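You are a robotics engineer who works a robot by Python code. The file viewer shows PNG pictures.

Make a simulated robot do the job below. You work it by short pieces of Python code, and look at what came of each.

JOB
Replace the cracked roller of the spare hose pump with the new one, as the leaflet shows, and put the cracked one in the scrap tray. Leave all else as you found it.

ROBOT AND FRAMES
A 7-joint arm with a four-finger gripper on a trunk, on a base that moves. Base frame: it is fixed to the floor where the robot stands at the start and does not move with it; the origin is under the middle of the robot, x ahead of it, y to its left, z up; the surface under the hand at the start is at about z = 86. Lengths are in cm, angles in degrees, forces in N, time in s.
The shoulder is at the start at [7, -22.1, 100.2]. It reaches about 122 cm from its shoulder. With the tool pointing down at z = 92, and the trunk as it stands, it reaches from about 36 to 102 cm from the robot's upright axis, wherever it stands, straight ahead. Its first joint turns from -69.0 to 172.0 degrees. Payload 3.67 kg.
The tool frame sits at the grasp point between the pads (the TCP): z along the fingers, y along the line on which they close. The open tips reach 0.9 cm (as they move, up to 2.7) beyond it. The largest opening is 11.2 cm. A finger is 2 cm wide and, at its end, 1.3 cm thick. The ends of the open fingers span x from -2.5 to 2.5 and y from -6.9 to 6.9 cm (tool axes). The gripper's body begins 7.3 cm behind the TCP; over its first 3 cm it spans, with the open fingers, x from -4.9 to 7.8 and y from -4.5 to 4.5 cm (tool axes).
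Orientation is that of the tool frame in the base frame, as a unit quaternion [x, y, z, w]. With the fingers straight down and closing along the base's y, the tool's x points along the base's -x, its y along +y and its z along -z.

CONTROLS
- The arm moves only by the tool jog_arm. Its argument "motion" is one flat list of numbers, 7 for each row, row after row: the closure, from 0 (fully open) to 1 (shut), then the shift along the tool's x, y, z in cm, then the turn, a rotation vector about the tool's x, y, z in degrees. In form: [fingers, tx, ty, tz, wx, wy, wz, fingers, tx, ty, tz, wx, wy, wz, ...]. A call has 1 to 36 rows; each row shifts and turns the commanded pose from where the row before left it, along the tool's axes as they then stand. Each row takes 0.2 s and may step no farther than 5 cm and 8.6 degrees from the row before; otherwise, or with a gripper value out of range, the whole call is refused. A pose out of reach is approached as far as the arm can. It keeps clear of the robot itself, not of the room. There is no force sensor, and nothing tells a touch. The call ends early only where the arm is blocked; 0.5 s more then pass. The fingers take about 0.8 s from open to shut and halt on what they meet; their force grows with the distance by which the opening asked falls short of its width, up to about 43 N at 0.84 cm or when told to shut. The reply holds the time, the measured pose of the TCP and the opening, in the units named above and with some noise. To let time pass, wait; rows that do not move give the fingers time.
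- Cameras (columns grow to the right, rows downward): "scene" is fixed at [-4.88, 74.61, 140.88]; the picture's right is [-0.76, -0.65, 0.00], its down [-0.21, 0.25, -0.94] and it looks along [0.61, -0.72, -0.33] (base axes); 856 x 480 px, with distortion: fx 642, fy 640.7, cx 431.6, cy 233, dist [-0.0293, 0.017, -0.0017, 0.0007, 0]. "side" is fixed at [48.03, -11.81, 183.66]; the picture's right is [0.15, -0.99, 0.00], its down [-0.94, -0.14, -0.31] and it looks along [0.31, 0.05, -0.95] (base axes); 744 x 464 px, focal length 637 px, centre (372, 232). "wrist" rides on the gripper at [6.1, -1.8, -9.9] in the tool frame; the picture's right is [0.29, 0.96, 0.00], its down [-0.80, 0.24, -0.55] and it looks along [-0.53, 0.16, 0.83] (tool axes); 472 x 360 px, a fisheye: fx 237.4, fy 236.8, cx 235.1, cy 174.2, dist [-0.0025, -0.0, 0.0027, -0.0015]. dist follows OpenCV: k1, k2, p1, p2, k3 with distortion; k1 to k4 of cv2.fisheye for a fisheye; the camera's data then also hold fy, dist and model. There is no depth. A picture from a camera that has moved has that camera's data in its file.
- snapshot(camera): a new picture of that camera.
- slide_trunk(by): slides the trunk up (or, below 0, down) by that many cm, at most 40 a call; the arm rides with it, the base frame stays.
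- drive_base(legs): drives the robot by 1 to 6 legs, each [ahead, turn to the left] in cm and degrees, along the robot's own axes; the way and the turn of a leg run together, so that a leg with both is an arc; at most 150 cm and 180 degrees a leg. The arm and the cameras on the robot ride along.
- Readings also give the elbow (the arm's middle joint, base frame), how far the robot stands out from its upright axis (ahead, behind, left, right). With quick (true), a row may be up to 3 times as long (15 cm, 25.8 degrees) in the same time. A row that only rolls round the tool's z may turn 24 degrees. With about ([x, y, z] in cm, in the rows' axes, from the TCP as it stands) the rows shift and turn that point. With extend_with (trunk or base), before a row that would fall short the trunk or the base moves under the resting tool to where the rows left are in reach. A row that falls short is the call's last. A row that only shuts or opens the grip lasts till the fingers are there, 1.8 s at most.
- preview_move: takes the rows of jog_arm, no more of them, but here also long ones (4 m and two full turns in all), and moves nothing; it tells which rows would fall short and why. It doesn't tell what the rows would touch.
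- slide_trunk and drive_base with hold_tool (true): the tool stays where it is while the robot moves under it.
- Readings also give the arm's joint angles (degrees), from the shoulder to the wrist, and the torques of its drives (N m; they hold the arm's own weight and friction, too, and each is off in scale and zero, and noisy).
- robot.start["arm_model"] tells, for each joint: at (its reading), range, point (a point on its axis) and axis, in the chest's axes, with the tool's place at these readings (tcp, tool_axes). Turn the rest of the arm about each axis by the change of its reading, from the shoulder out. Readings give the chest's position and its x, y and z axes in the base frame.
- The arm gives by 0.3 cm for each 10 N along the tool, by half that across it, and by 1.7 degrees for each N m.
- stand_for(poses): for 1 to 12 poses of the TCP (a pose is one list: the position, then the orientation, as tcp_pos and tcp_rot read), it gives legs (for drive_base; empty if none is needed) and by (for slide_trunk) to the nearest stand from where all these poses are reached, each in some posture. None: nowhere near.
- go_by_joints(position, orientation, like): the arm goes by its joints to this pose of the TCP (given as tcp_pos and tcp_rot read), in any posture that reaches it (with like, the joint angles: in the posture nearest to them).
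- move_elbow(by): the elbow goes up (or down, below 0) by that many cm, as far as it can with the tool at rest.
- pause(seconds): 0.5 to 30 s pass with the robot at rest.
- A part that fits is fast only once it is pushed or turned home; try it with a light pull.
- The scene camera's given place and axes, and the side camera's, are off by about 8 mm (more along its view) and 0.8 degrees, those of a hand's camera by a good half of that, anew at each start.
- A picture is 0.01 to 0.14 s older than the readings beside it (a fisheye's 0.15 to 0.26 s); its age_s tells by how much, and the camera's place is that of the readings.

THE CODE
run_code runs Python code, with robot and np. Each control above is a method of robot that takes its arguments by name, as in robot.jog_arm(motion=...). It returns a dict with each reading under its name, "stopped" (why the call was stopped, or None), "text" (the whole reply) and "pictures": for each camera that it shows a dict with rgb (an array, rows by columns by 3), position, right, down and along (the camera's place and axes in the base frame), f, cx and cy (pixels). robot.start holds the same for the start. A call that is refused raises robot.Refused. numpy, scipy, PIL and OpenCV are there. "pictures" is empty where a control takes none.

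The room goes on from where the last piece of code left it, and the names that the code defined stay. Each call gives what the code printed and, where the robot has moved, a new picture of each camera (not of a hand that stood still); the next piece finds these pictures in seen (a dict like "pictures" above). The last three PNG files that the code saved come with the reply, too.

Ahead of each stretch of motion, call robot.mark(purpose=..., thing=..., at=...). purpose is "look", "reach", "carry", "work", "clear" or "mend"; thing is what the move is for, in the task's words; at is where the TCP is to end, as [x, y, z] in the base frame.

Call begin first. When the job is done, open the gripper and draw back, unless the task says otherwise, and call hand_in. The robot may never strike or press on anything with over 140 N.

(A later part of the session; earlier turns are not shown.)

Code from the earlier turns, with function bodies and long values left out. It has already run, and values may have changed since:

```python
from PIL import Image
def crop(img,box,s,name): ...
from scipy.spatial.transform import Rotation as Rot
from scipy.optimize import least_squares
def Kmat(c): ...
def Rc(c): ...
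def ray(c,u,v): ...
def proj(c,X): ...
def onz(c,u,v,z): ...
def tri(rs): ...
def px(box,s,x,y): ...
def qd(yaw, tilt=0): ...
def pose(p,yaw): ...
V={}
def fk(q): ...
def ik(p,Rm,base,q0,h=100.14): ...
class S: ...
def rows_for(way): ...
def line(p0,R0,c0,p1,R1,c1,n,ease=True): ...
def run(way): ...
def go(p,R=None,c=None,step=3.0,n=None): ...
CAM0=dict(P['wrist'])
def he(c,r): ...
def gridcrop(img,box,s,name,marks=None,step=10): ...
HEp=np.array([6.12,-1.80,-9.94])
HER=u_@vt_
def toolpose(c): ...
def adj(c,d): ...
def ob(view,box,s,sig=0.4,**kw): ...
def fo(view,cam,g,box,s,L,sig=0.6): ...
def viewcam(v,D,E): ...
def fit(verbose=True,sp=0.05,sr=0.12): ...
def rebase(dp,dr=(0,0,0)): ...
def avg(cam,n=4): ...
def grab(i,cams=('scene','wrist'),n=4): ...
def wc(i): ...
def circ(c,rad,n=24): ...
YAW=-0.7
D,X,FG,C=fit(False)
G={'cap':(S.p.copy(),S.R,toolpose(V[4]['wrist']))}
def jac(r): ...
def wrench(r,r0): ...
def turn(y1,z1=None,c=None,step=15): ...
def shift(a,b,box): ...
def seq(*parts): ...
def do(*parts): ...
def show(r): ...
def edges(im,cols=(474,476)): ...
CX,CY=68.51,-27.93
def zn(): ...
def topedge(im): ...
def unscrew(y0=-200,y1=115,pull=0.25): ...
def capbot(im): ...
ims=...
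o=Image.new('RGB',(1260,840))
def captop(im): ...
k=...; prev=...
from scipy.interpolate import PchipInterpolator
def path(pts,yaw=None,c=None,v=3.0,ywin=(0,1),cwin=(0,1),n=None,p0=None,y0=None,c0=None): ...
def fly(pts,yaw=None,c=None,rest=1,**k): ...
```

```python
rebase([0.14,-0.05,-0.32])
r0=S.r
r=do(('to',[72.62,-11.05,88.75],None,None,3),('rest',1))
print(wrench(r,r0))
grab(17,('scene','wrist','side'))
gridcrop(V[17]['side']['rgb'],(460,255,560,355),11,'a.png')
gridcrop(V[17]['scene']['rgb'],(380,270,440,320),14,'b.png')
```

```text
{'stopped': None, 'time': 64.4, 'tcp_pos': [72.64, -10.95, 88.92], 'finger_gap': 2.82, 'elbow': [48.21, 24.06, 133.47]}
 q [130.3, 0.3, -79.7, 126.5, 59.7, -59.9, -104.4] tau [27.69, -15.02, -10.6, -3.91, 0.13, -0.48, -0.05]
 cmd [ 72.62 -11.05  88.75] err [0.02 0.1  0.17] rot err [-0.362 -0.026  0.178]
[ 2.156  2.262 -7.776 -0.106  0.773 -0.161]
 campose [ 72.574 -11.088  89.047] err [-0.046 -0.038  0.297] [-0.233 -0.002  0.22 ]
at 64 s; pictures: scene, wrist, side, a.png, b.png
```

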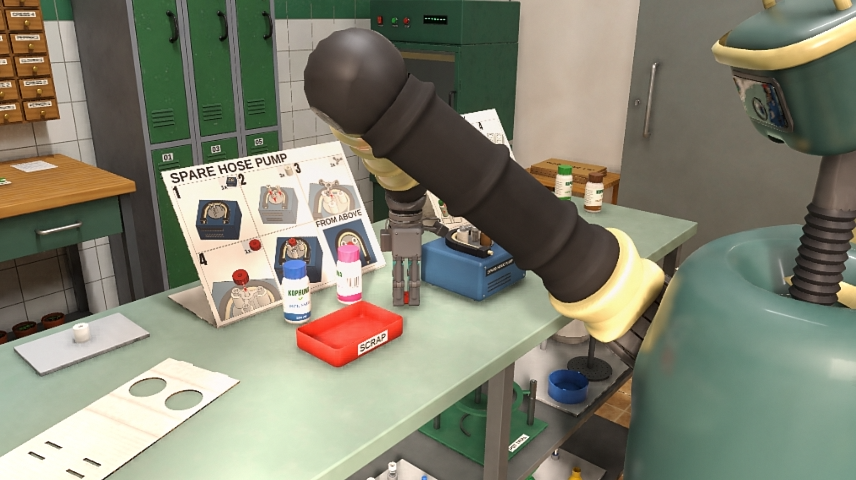

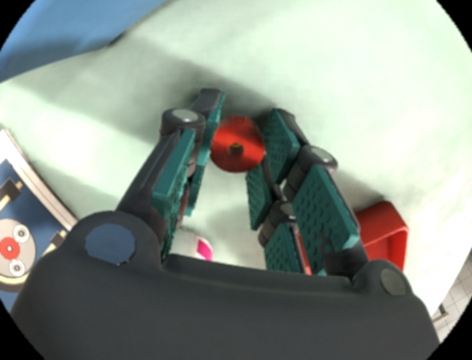

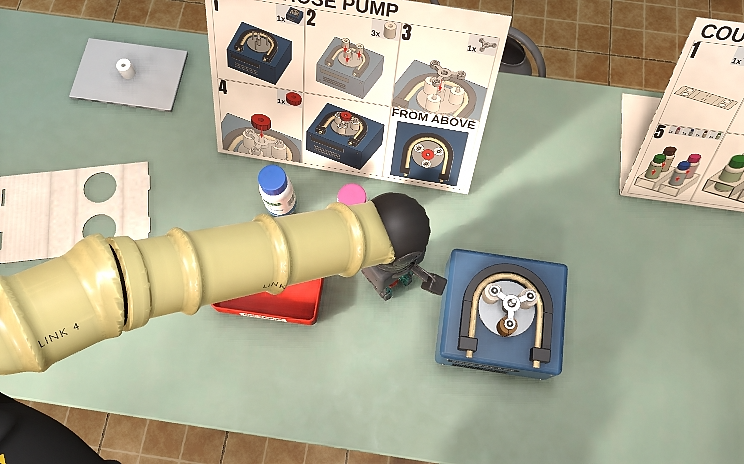

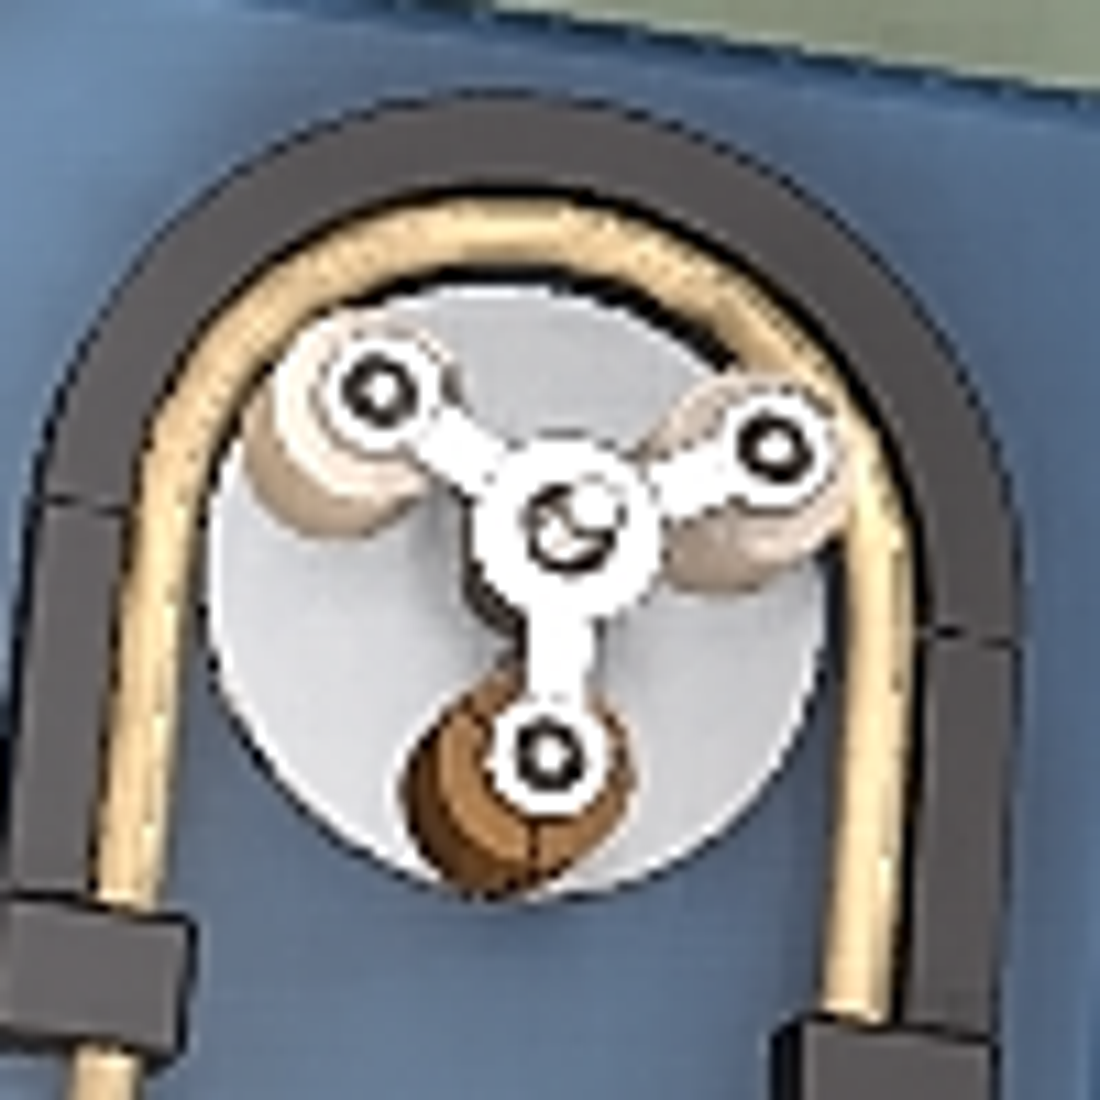

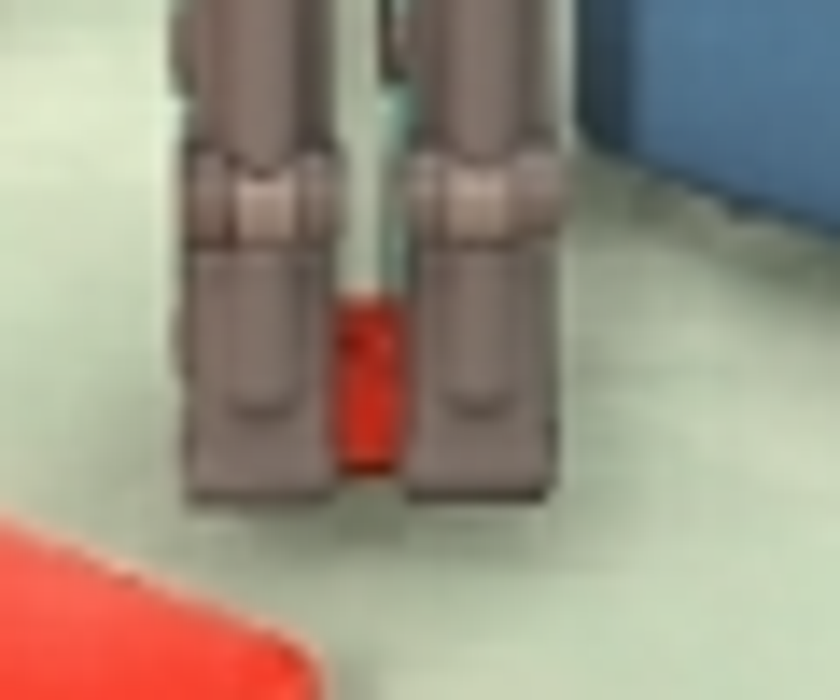

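```python
G['nutdown']=(S.p.copy(),S.yaw,S.r['tcp_pos'],toolpose(V[17]['wrist'])[0])
robot.mark(purpose='clear',thing='red nut',at=[72.62,-11.05,93])
r=do(('to',[72.62,-11.05,88.9],None,None,1),('grip',0.6))
robot.mark(purpose='reach',thing='spider (three-armed plate on the rollers)',at=[68.52,-27.97,103.2])
r=fly([[72.62,-11.05,93],[72.2,-12.5,101],[70.3,-20,105.5],[68.7,-27,105],[68.52,-27.97,103.2]],yaw=YAW,c=0.3,v=2.6,ywin=(0.25,0.9),cwin=(0.3,0.8),rest=2)
grab(18,('scene','wrist','side'))
sh=np.array([0.05,-0.06,0])
m=proj(wc(18),np.vstack([X['pinN'],X['pinL'],X['pinR'],X['bLo'],X['bRo'],[*X['cap'][:2],100.2],[*X['cap'][:2],98.63]])+sh)
gridcrop(V[18]['wrist']['rgb'],(170,50,310,190),8,'a.png',m)
gridcrop(V[18]['scene']['rgb'],(430,170,530,260),12,'b.png')
gridcrop(V[18]['scene']['rgb'],(380,270,440,320),14,'c.png')
```

```text
{'stopped': None, 'time': 65.1, 'tcp_pos': [72.58, -10.95, 88.88], 'finger_gap': 4.4, 'elbow': [48.21, 24.06, 133.47]}
 q [130.4, 0.4, -79.7, 126.5, 59.6, -59.9, -104.4] tau [30.66, -16.49, -13.88, -4.79, 0.04, 0.13, -0.15]
 cmd [ 72.62 -11.05  88.9 ] err [-0.04  0.1  -0.02] rot err [-0.256  0.018  0.178]
{'stopped': None, 'time': 68.1, 'tcp_pos': [68.31, -28.13, 103.3], 'finger_gap': 7.88, 'elbow': [52.94, 16.51, 135.72]}
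 q [133.1, 9.5, -105.6, 119.7, 49.6, -75.0, -73.6] tau [21.49, -23.61, -14.03, -6.95, -0.07, 0.12, -0.05]
 cmd [ 68.52 -27.97 103.2 ] err [-0.21 -0.16  0.1 ] rot err [-0.115 -0.114  0.242]
 campose [ 68.357 -28.226 103.374] err [-0.163 -0.256  0.174] [-0.039 -0.232  0.144]
at 68 s; pictures: scene, wrist, side, a.png, b.png, c.png
```

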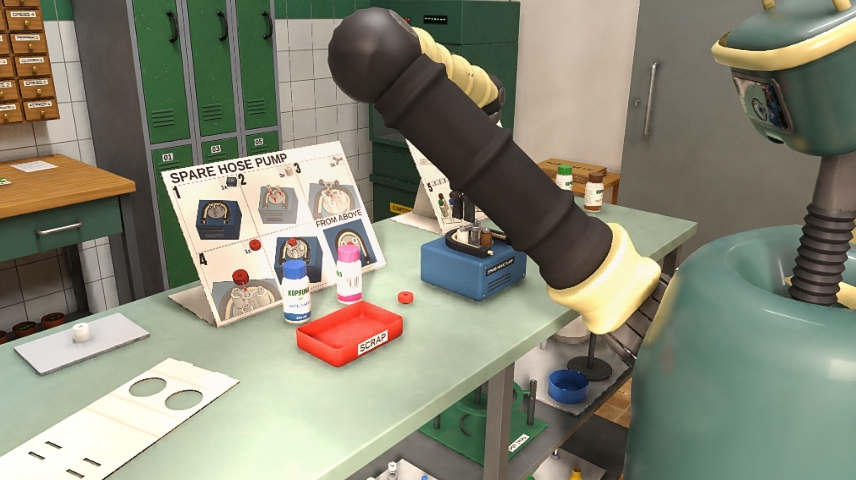

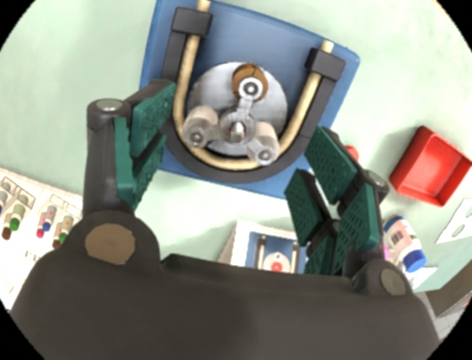

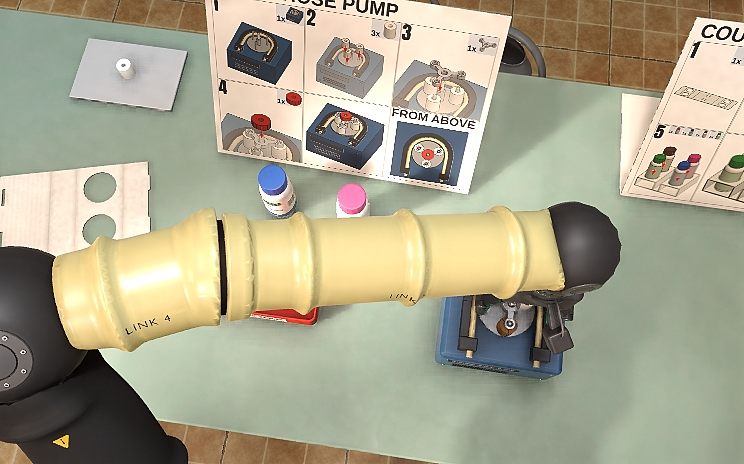

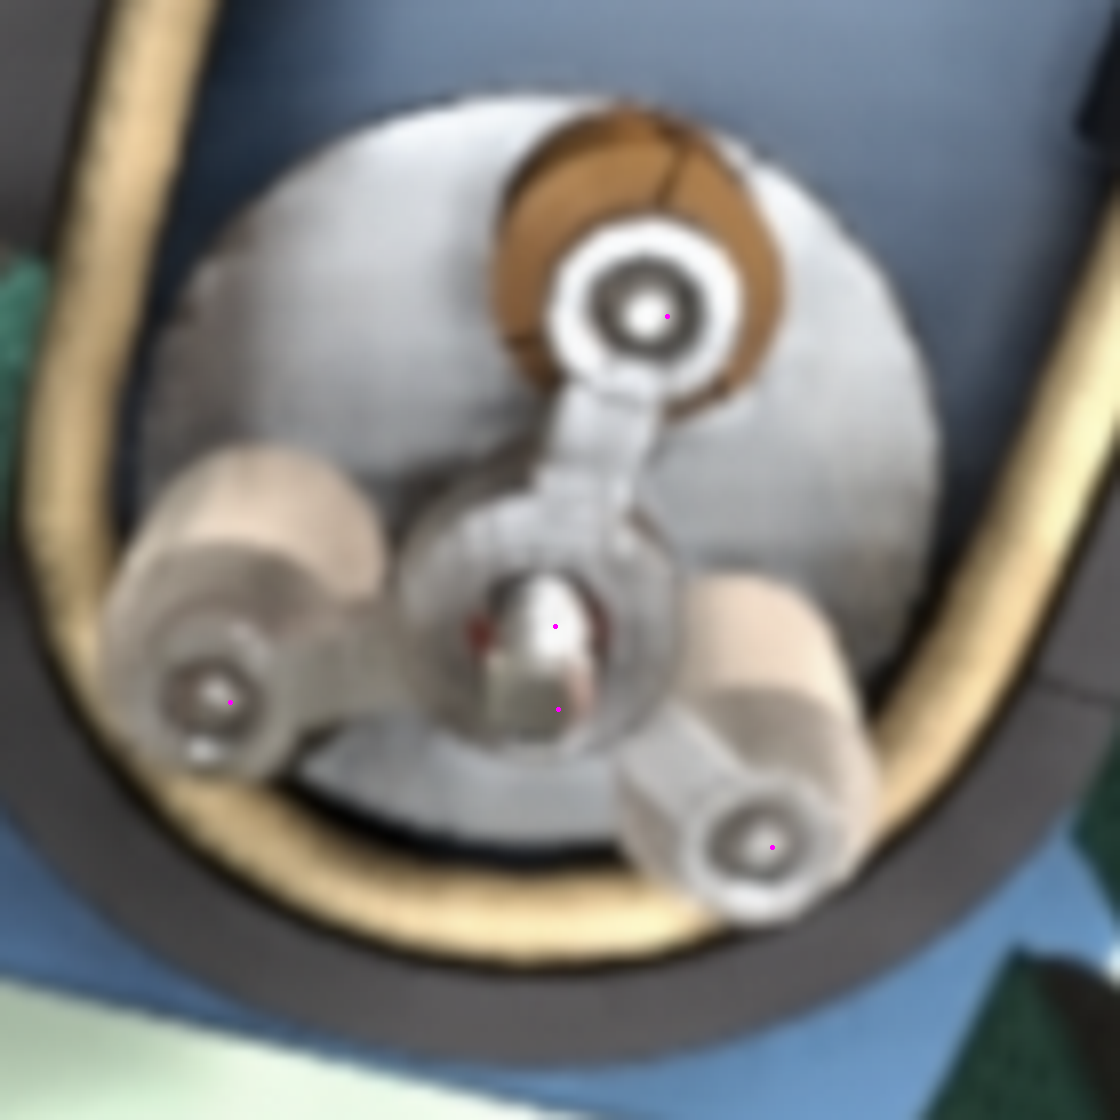

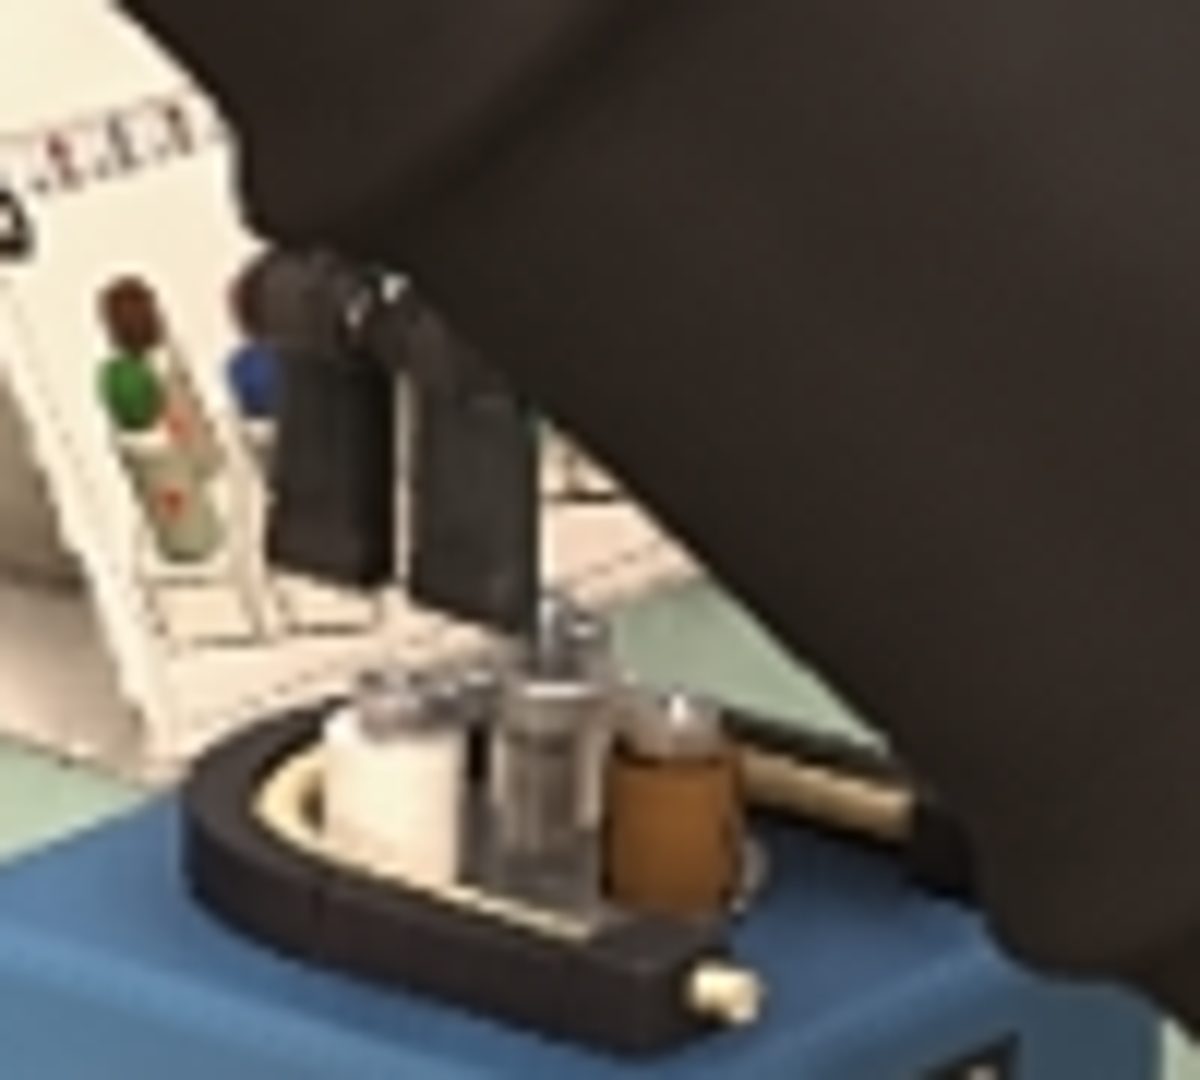

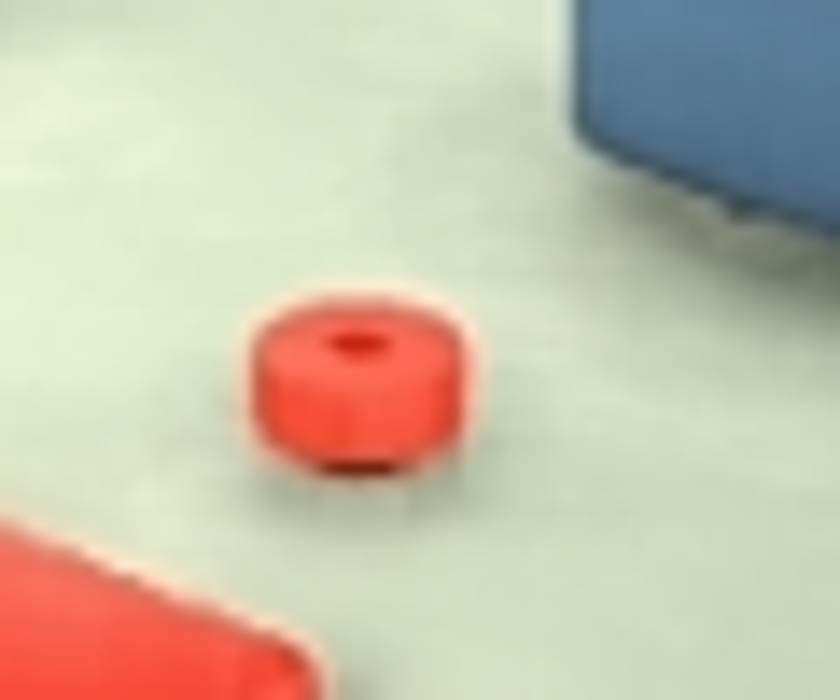

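```python
CT=dict(CAM0);CT['position']=HEp.copy();CT['right'],CT['down'],CT['along']=HER;CT=adj(CT,D[:6])
print(CT['position'])
def toolpt(u,v,zt): return onz(CT,u,v,zt)
def rmean(i):
    p,R=toolpose(V[i]['wrist']);r=V[i]['r']
    return (p+r['tcp_pos'])/2,Rot.concatenate([Rot.from_matrix(R),Rot.from_quat(r['tcp_rot'])]).mean()
def pnp(i,pts,uv,sig=0.4,zprior=0.08):
    p0,R0=rmean(i);pts=np.array(pts);uv=np.array(uv)
    def f(x):
        R=Rot.from_rotvec(np.radians(x[3:]))*R0
        e=(proj(CT,R.inv().apply(pts-(p0+x[:3])))-uv)/sig
        return np.r_[e.ravel(),x[:2]/1.0,x[2]/zprior,x[3:5]/0.1,x[5]/1.0]
    s=least_squares(f,np.zeros(6));R=Rot.from_rotvec(np.radians(s.x[3:]))*R0
    yw=np.degrees((R*qd(0).inv()).as_rotvec())
    print('pnp hand',p0+s.x[:3],'rot',yw,'d',s.x,'res',(s.fun[:-6]*sig).round(1));return p0+s.x[:3],R
B=(170,50)
uv=[px(B,8,*q) for q in [(647,309),(758,845),(210,698)]]
hp,hR=pnp(18,[X['pinN'],X['pinL'],X['pinR']],uv,zprior=0.3)
hp,hR=pnp(18,[X['pinN'],X['pinL'],X['pinR']],uv)
ctr=(X['pinN']+X['pinL']+X['pinR'])/3;print(ctr,'center in tool',hR.inv().apply(ctr-hp))
cs=C['scene'][0]
def zc(n,z,s=np.zeros(3)): return np.array([X[n][0],X[n][1],z])+s
m=np.vstack([circ(zc('pinN',97.95),1.2),circ(zc('pinN',98.6),0.78),circ(zc('pinL',97.95),1.2),circ(zc('pinL',98.6),0.78),circ(zc('pinN',95.3),1.2)])
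gridcrop(V[0]['scene']['rgb'],(450,208,502,254),22,'a.png',proj(cs,m))
m=np.vstack([circ(zc('pinN',97.95),1.2),circ(zc('pinN',98.6),0.78),circ(zc('pinL',97.95),1.2),circ(zc('pinL',98.6),0.78),circ(zc('pinR',97.95),1.2),circ(zc('pinR',98.6),0.78),circ(zc('pinR',95.3),1.2),circ(zc('pinL',95.3),1.2),circ(zc('cap',98.6),1.15),circ(zc('cap',100.0),0.4)])
gridcrop(V[18]['wrist']['rgb'],(170,50,310,190),8,'b.png',proj(CT,hR.inv().apply(m-hp)))
```

```text
[ 5.644 -1.786 -9.685]
pnp hand [ 68.35  -27.989 103.278] rot [-0.078 -0.173 -0.626] d [ 0.017  0.189 -0.059 -0.002 -0.    -0.119] res [ 0.  -0.  -0.1 -0.   0.   0.1]
pnp hand [ 68.34  -27.992 103.306] rot [-0.078 -0.171 -0.625] d [ 0.006  0.186 -0.031 -0.002  0.002 -0.118] res [ 0.   0.  -0.1 -0.1  0.1  0. ]
[ 68.508 -27.898  98.635] center in tool [-0.153  0.103  4.672]
at 68 s; pictures: a.png, b.png
```

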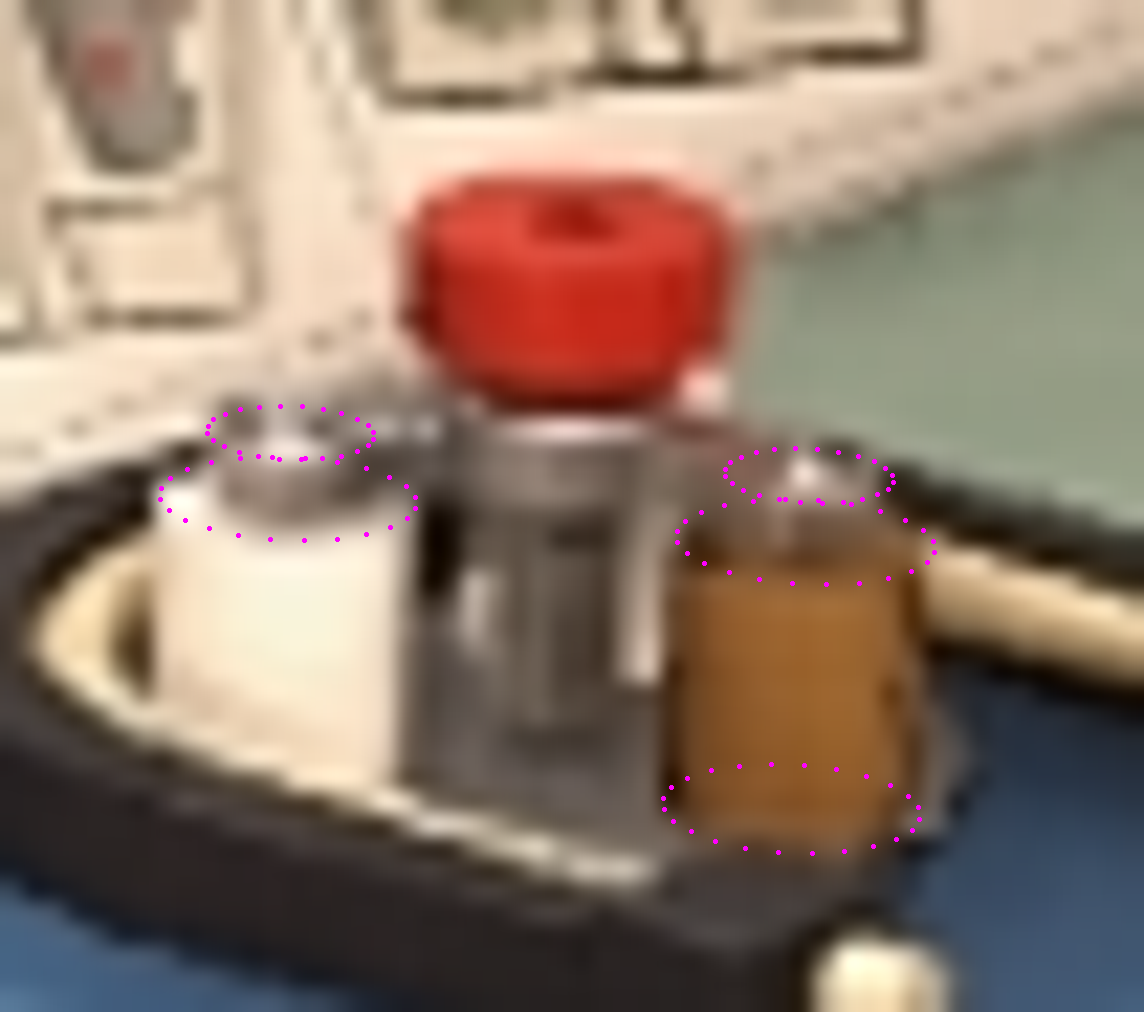

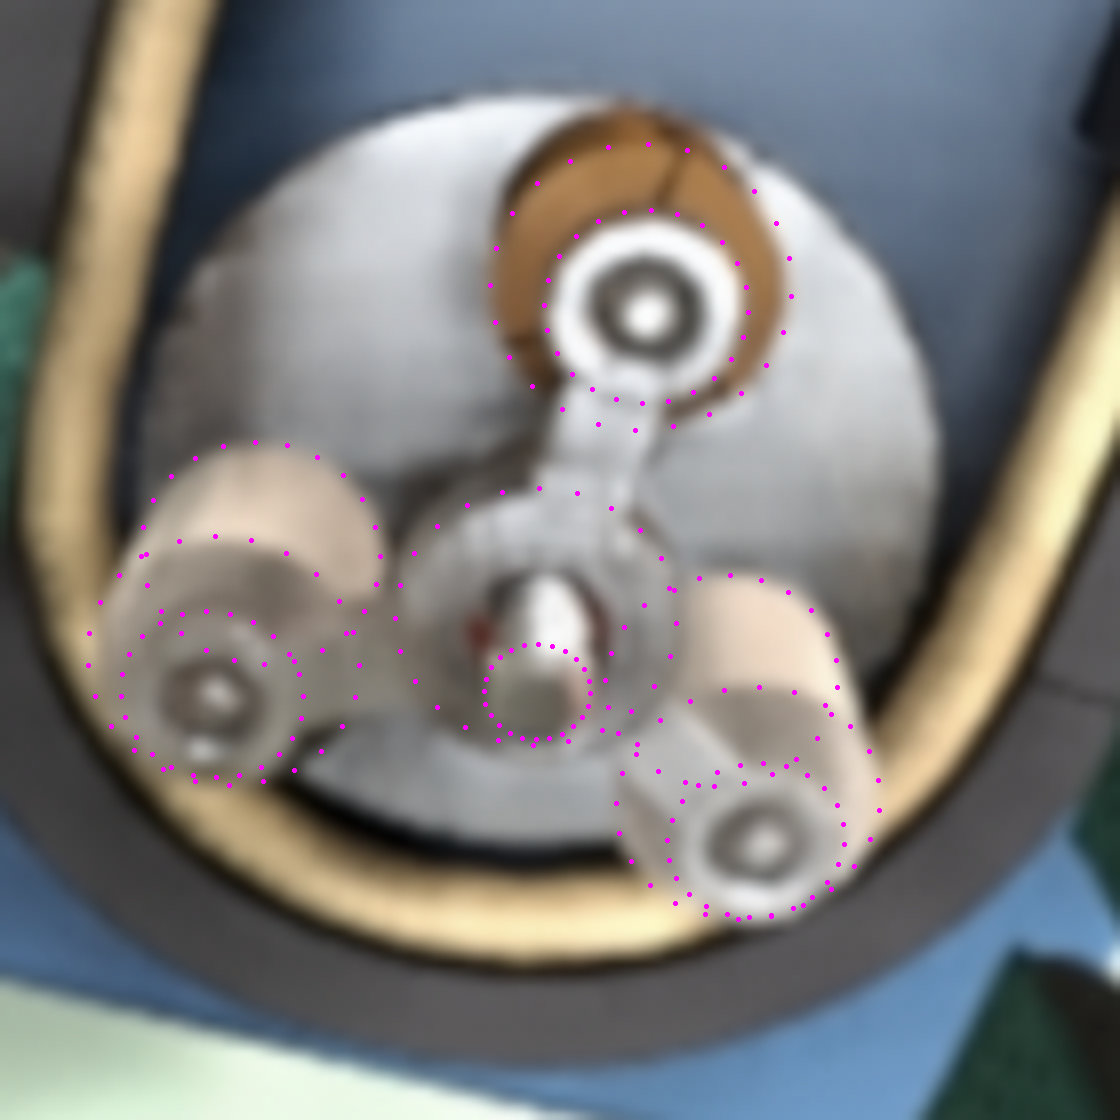

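```python
def tipz(img_pts,g):
    out=[]
    for (x,sy,u,v) in img_pts:
        f=lambda z:(proj(CT,[x,sy*(g/2+0.03),z[0]])[0]-[u,v]);s=least_squares(f,[2.3]);out.append((round(s.x[0],2),s.fun.round(1)))
    return out
print(tipz([(-0.524,1,*px(B,8,1010,946)),(0.524,1,*px(B,8,1068,835))],7.88))
S.p=hp.copy()
PC=np.array([68.5,-27.9])
robot.mark(purpose='reach',thing='spider',at=[68.5,-27.9,100.45])
r=do(('to',[68.5,-27.9,100.45],None,0.32,3),('rest',1),('grip',0.48),('rest',1))
grab(19)
print(wrench(r,V[18]['r']))
gridcrop(V[19]['wrist']['rgb'],(150,60,330,220),7,'a.png')
gridcrop(V[19]['scene']['rgb'],(440,195,510,260),14,'b.png')
```

```text
[(np.float64(2.15), array([ 0.6, -0.2])), (np.float64(2.11), array([ 0.7, -0.4]))]
{'stopped': None, 'time': 69.8, 'tcp_pos': [68.54, -28.0, 100.47], 'finger_gap': 6.28, 'elbow': [53.58, 16.26, 134.77]}
 q [132.3, 10.3, -103.2, 121.3, 51.8, -72.4, -74.3] tau [22.96, -21.42, -12.63, -4.75, 0.01, -0.58, 0.1]
 cmd [ 68.5  -27.9  100.45] err [ 0.04 -0.1   0.02] rot err [-0.115 -0.114  0.127]
 campose [ 68.675 -27.833 100.622] err [0.175 0.067 0.172] [-0.125 -0.143  0.029]
[-1.351 -1.542 -3.631  1.113 -0.206 -0.124]
at 70 s; pictures: scene, wrist, side, a.png, b.png
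```

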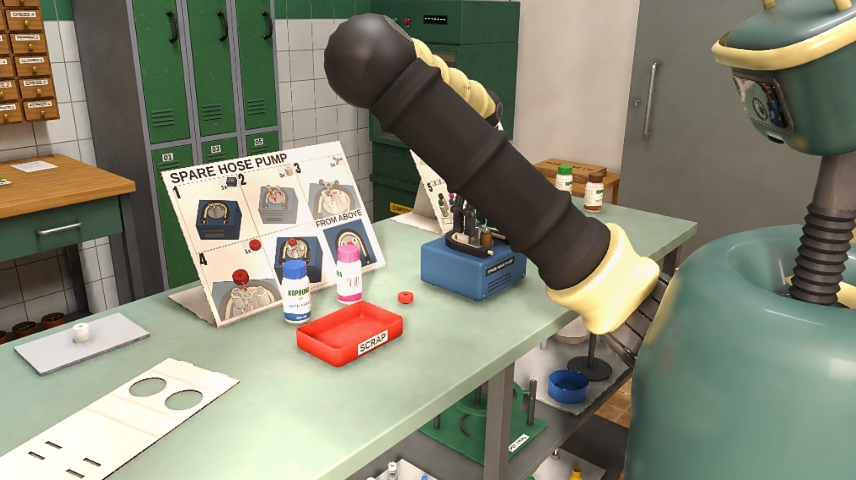

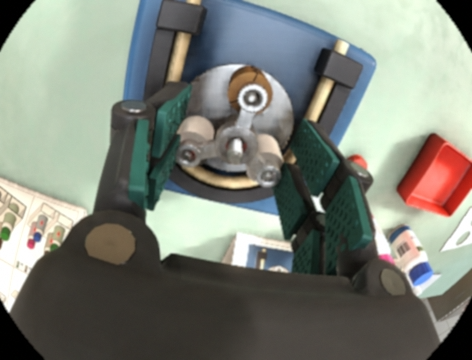

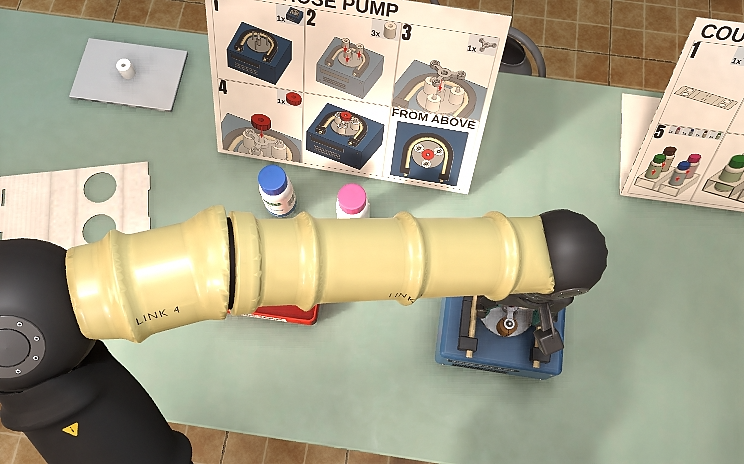

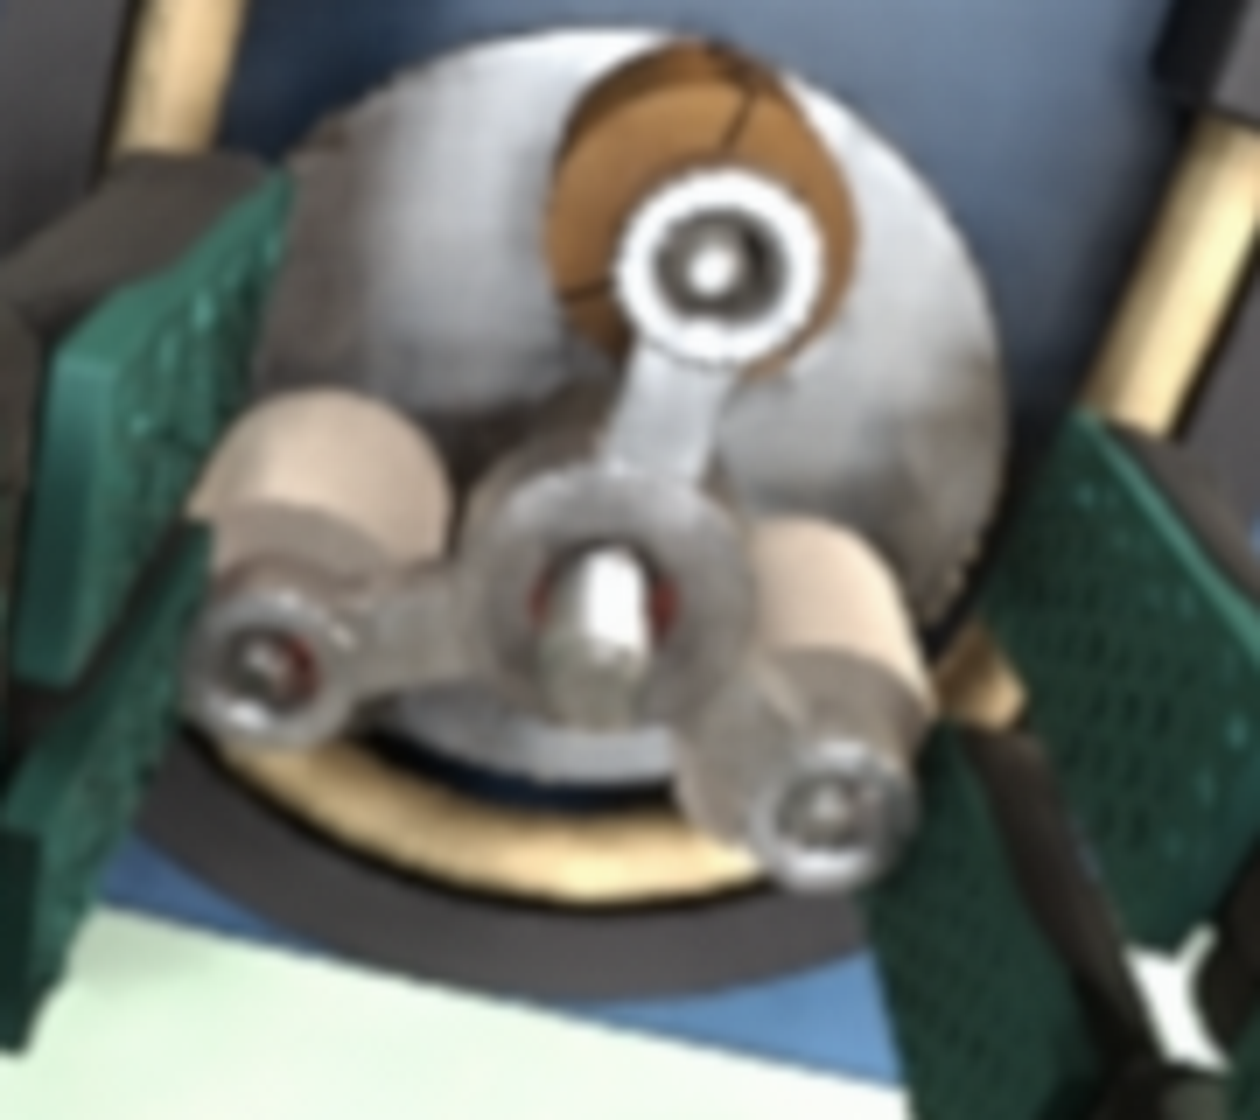

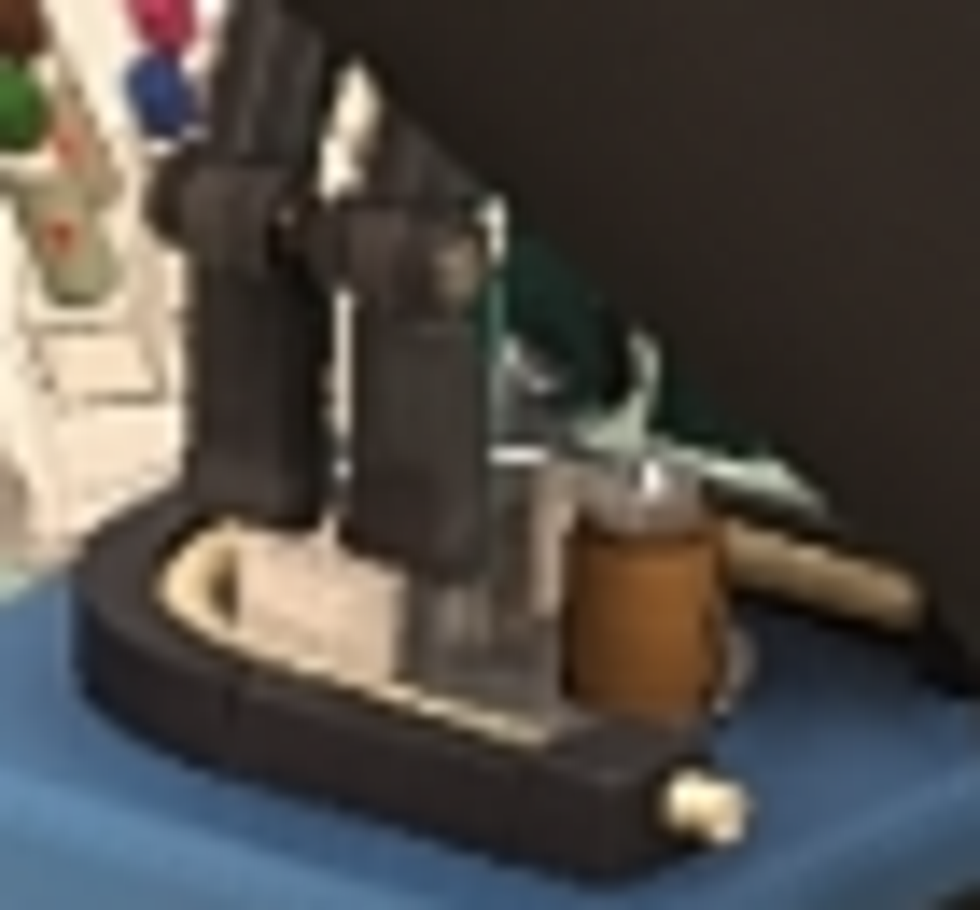

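```python
B=(150,60)
uv19=[px(B,7,*q) for q in [(719,268),(832,812),(268,668)]]
hp19,hR19=pnp(19,[X['pinN'],X['pinL'],X['pinR']],uv19,zprior=0.2)
G['spider']=(hp19,hR19,uv19)
robot.mark(purpose='carry',thing='spider',at=[64,-10.5,88.6])
r=do(('to',[68.5,-27.9,101.3],None,None,3),('to',[68.5,-27.9,103.8],None,None,3),('rest',1))
grab(20)
print(wrench(r,V[18]['r']))
gridcrop(V[20]['wrist']['rgb'],(150,60,330,220),7,'a.png',uv19)
gridcrop(V[20]['scene']['rgb'],(440,195,510,260),14,'b.png')
```

```text
pnp hand [ 68.479 -27.89  100.555] rot [-0.126 -0.131 -0.853] d [-0.129  0.027  0.01  -0.006 -0.002 -0.231] res [ 0.1 -0.1 -0.2 -0.1  0.   0.2]
{'stopped': None, 'time': 71.7, 'tcp_pos': [68.49, -27.74, 103.82], 'finger_gap': 6.28, 'elbow': [52.25, 16.59, 135.62]}
 q [133.3, 9.1, -105.6, 119.3, 49.2, -75.3, -72.8] tau [22.1, -23.45, -14.21, -7.17, 0.02, 0.1, -0.09]
 cmd [ 68.5 -27.9 103.8] err [-0.01  0.16  0.02] rot err [-0.001 -0.115  0.012]
 campose [ 68.467 -27.763 103.826] err [-0.033  0.137  0.026] [ 0.019 -0.241 -0.11 ]
[ 0.229 -1.107  0.554  0.321 -0.057  0.048]
at 72 s; pictures: scene, wrist, side, a.png, b.png
```

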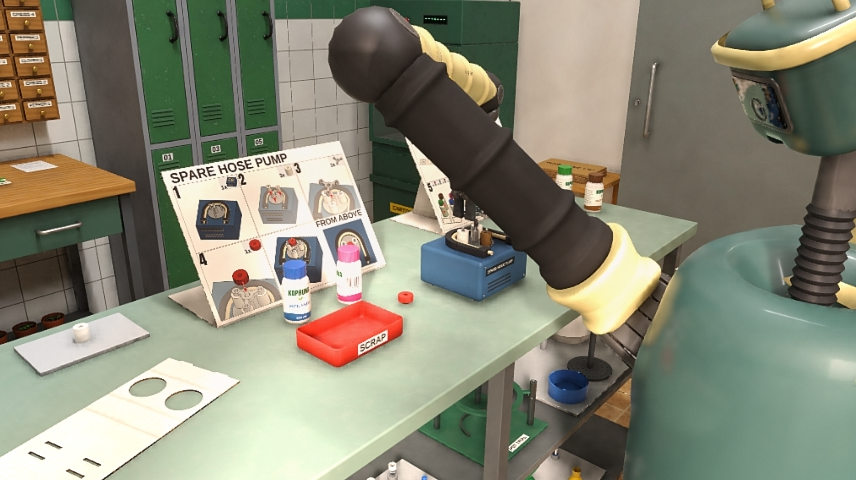

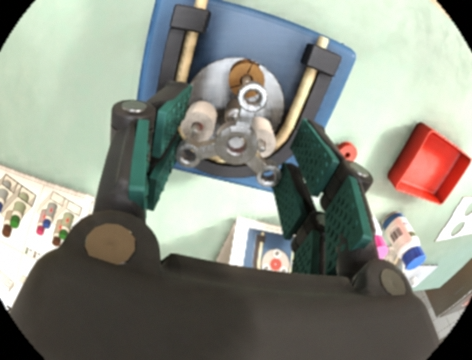

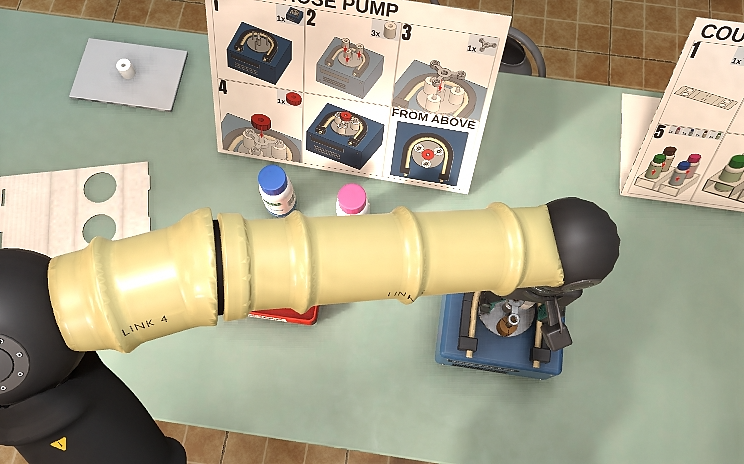

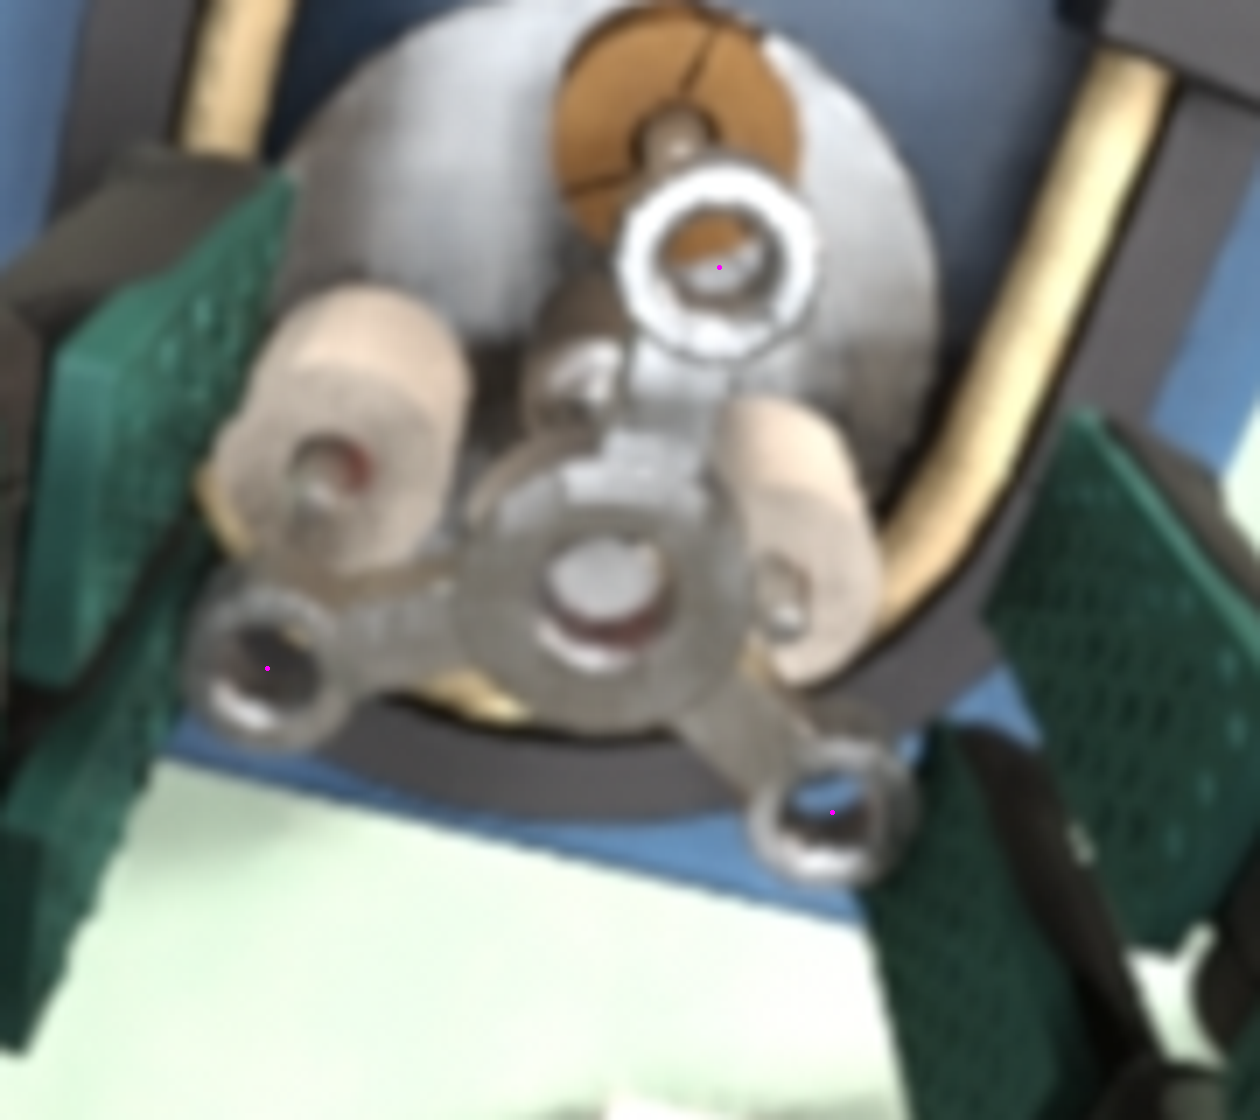

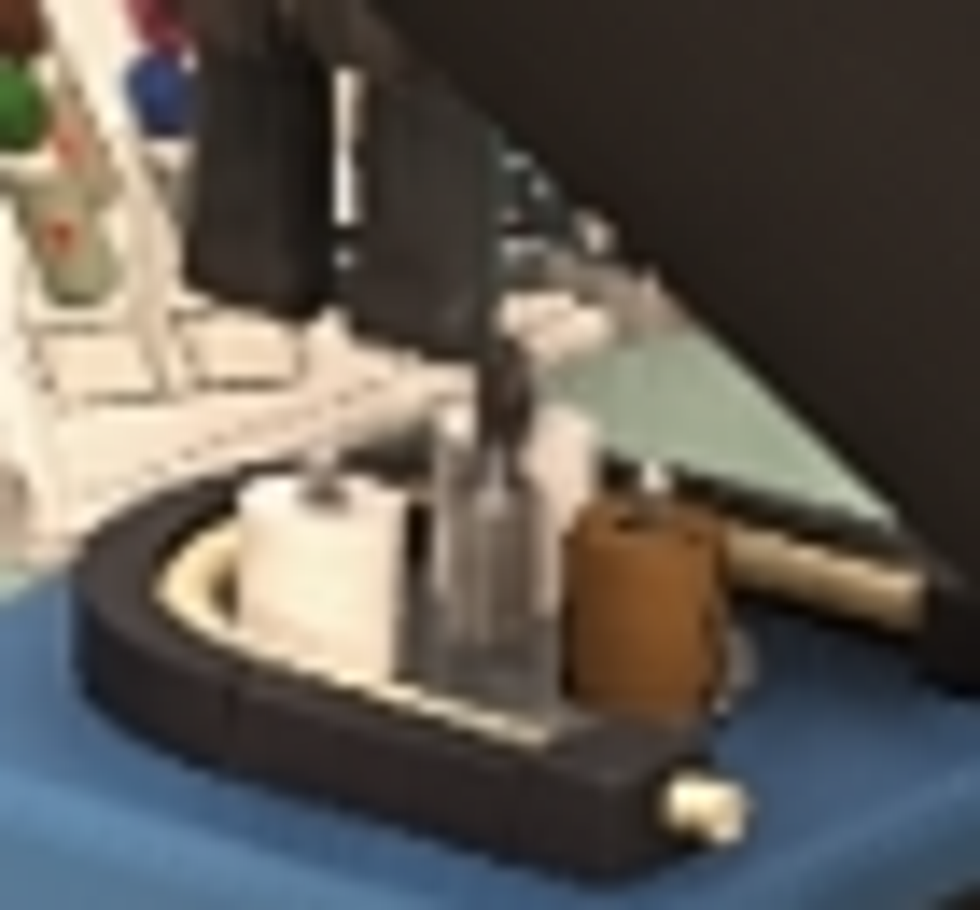

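```python
r=fly([[68.3,-27,105],[66.5,-19,104.5],[64.8,-11.8,100],[64.5,-10.5,94],[64.5,-10.5,89.3]],v=2.2,rest=1)
r0=r
if r is not None:
    e=(np.array(r['tcp_pos'])+toolpose(robot.snapshot(camera='wrist')['pictures']['wrist'])[0])/2-S.p;print('e',e)
    rebase(e)
    r=do(('to',[S.p[0],S.p[1],88.45],None,None,3),('rest',1))
    print(wrench(r,r0))
    grab(21,('scene','wrist','side'))
    gridcrop(V[21]['wrist']['rgb'],(150,60,330,220),7,'a.png',uv19)
    gridcrop(V[21]['scene']['rgb'],(390,270,470,330),14,'b.png')
```

```text
{'stopped': None, 'time': 75.1, 'tcp_pos': [64.73, -10.26, 89.26], 'finger_gap': 6.28, 'elbow': [46.34, 32.04, 125.69]}
 q [119.5, -6.3, -89.3, 136.6, 67.4, -70.9, -70.0] tau [31.12, -7.43, -14.53, -3.95, -0.04, 0.04, -0.06]
 cmd [ 64.5 -10.5  89.3] err [ 0.23  0.24 -0.04] rot err [-0.001 -0.115  0.012]
e [0.174 0.187 0.034]
{'stopped': None, 'time': 76.0, 'tcp_pos': [64.72, -10.41, 88.48], 'finger_gap': 6.28, 'elbow': [46.59, 31.76, 125.65]}
 q [119.3, -5.8, -88.4, 136.7, 68.1, -70.2, -70.3] tau [30.77, -8.11, -13.12, -3.57, 0.09, 0.02, -0.08]
 cmd [ 64.674 -10.313  88.45 ] err [ 0.046 -0.097  0.03 ] rot err [0.001 0.115 0.012]
[-0.66   2.797 -2.678 -0.522 -0.284  0.024]
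 campose [ 64.725 -10.436  88.536] err [ 0.051 -0.124  0.086] [-0.059 -0.076 -0.009]
at 76 s; pictures: scene, wrist, side, a.png, b.png
```

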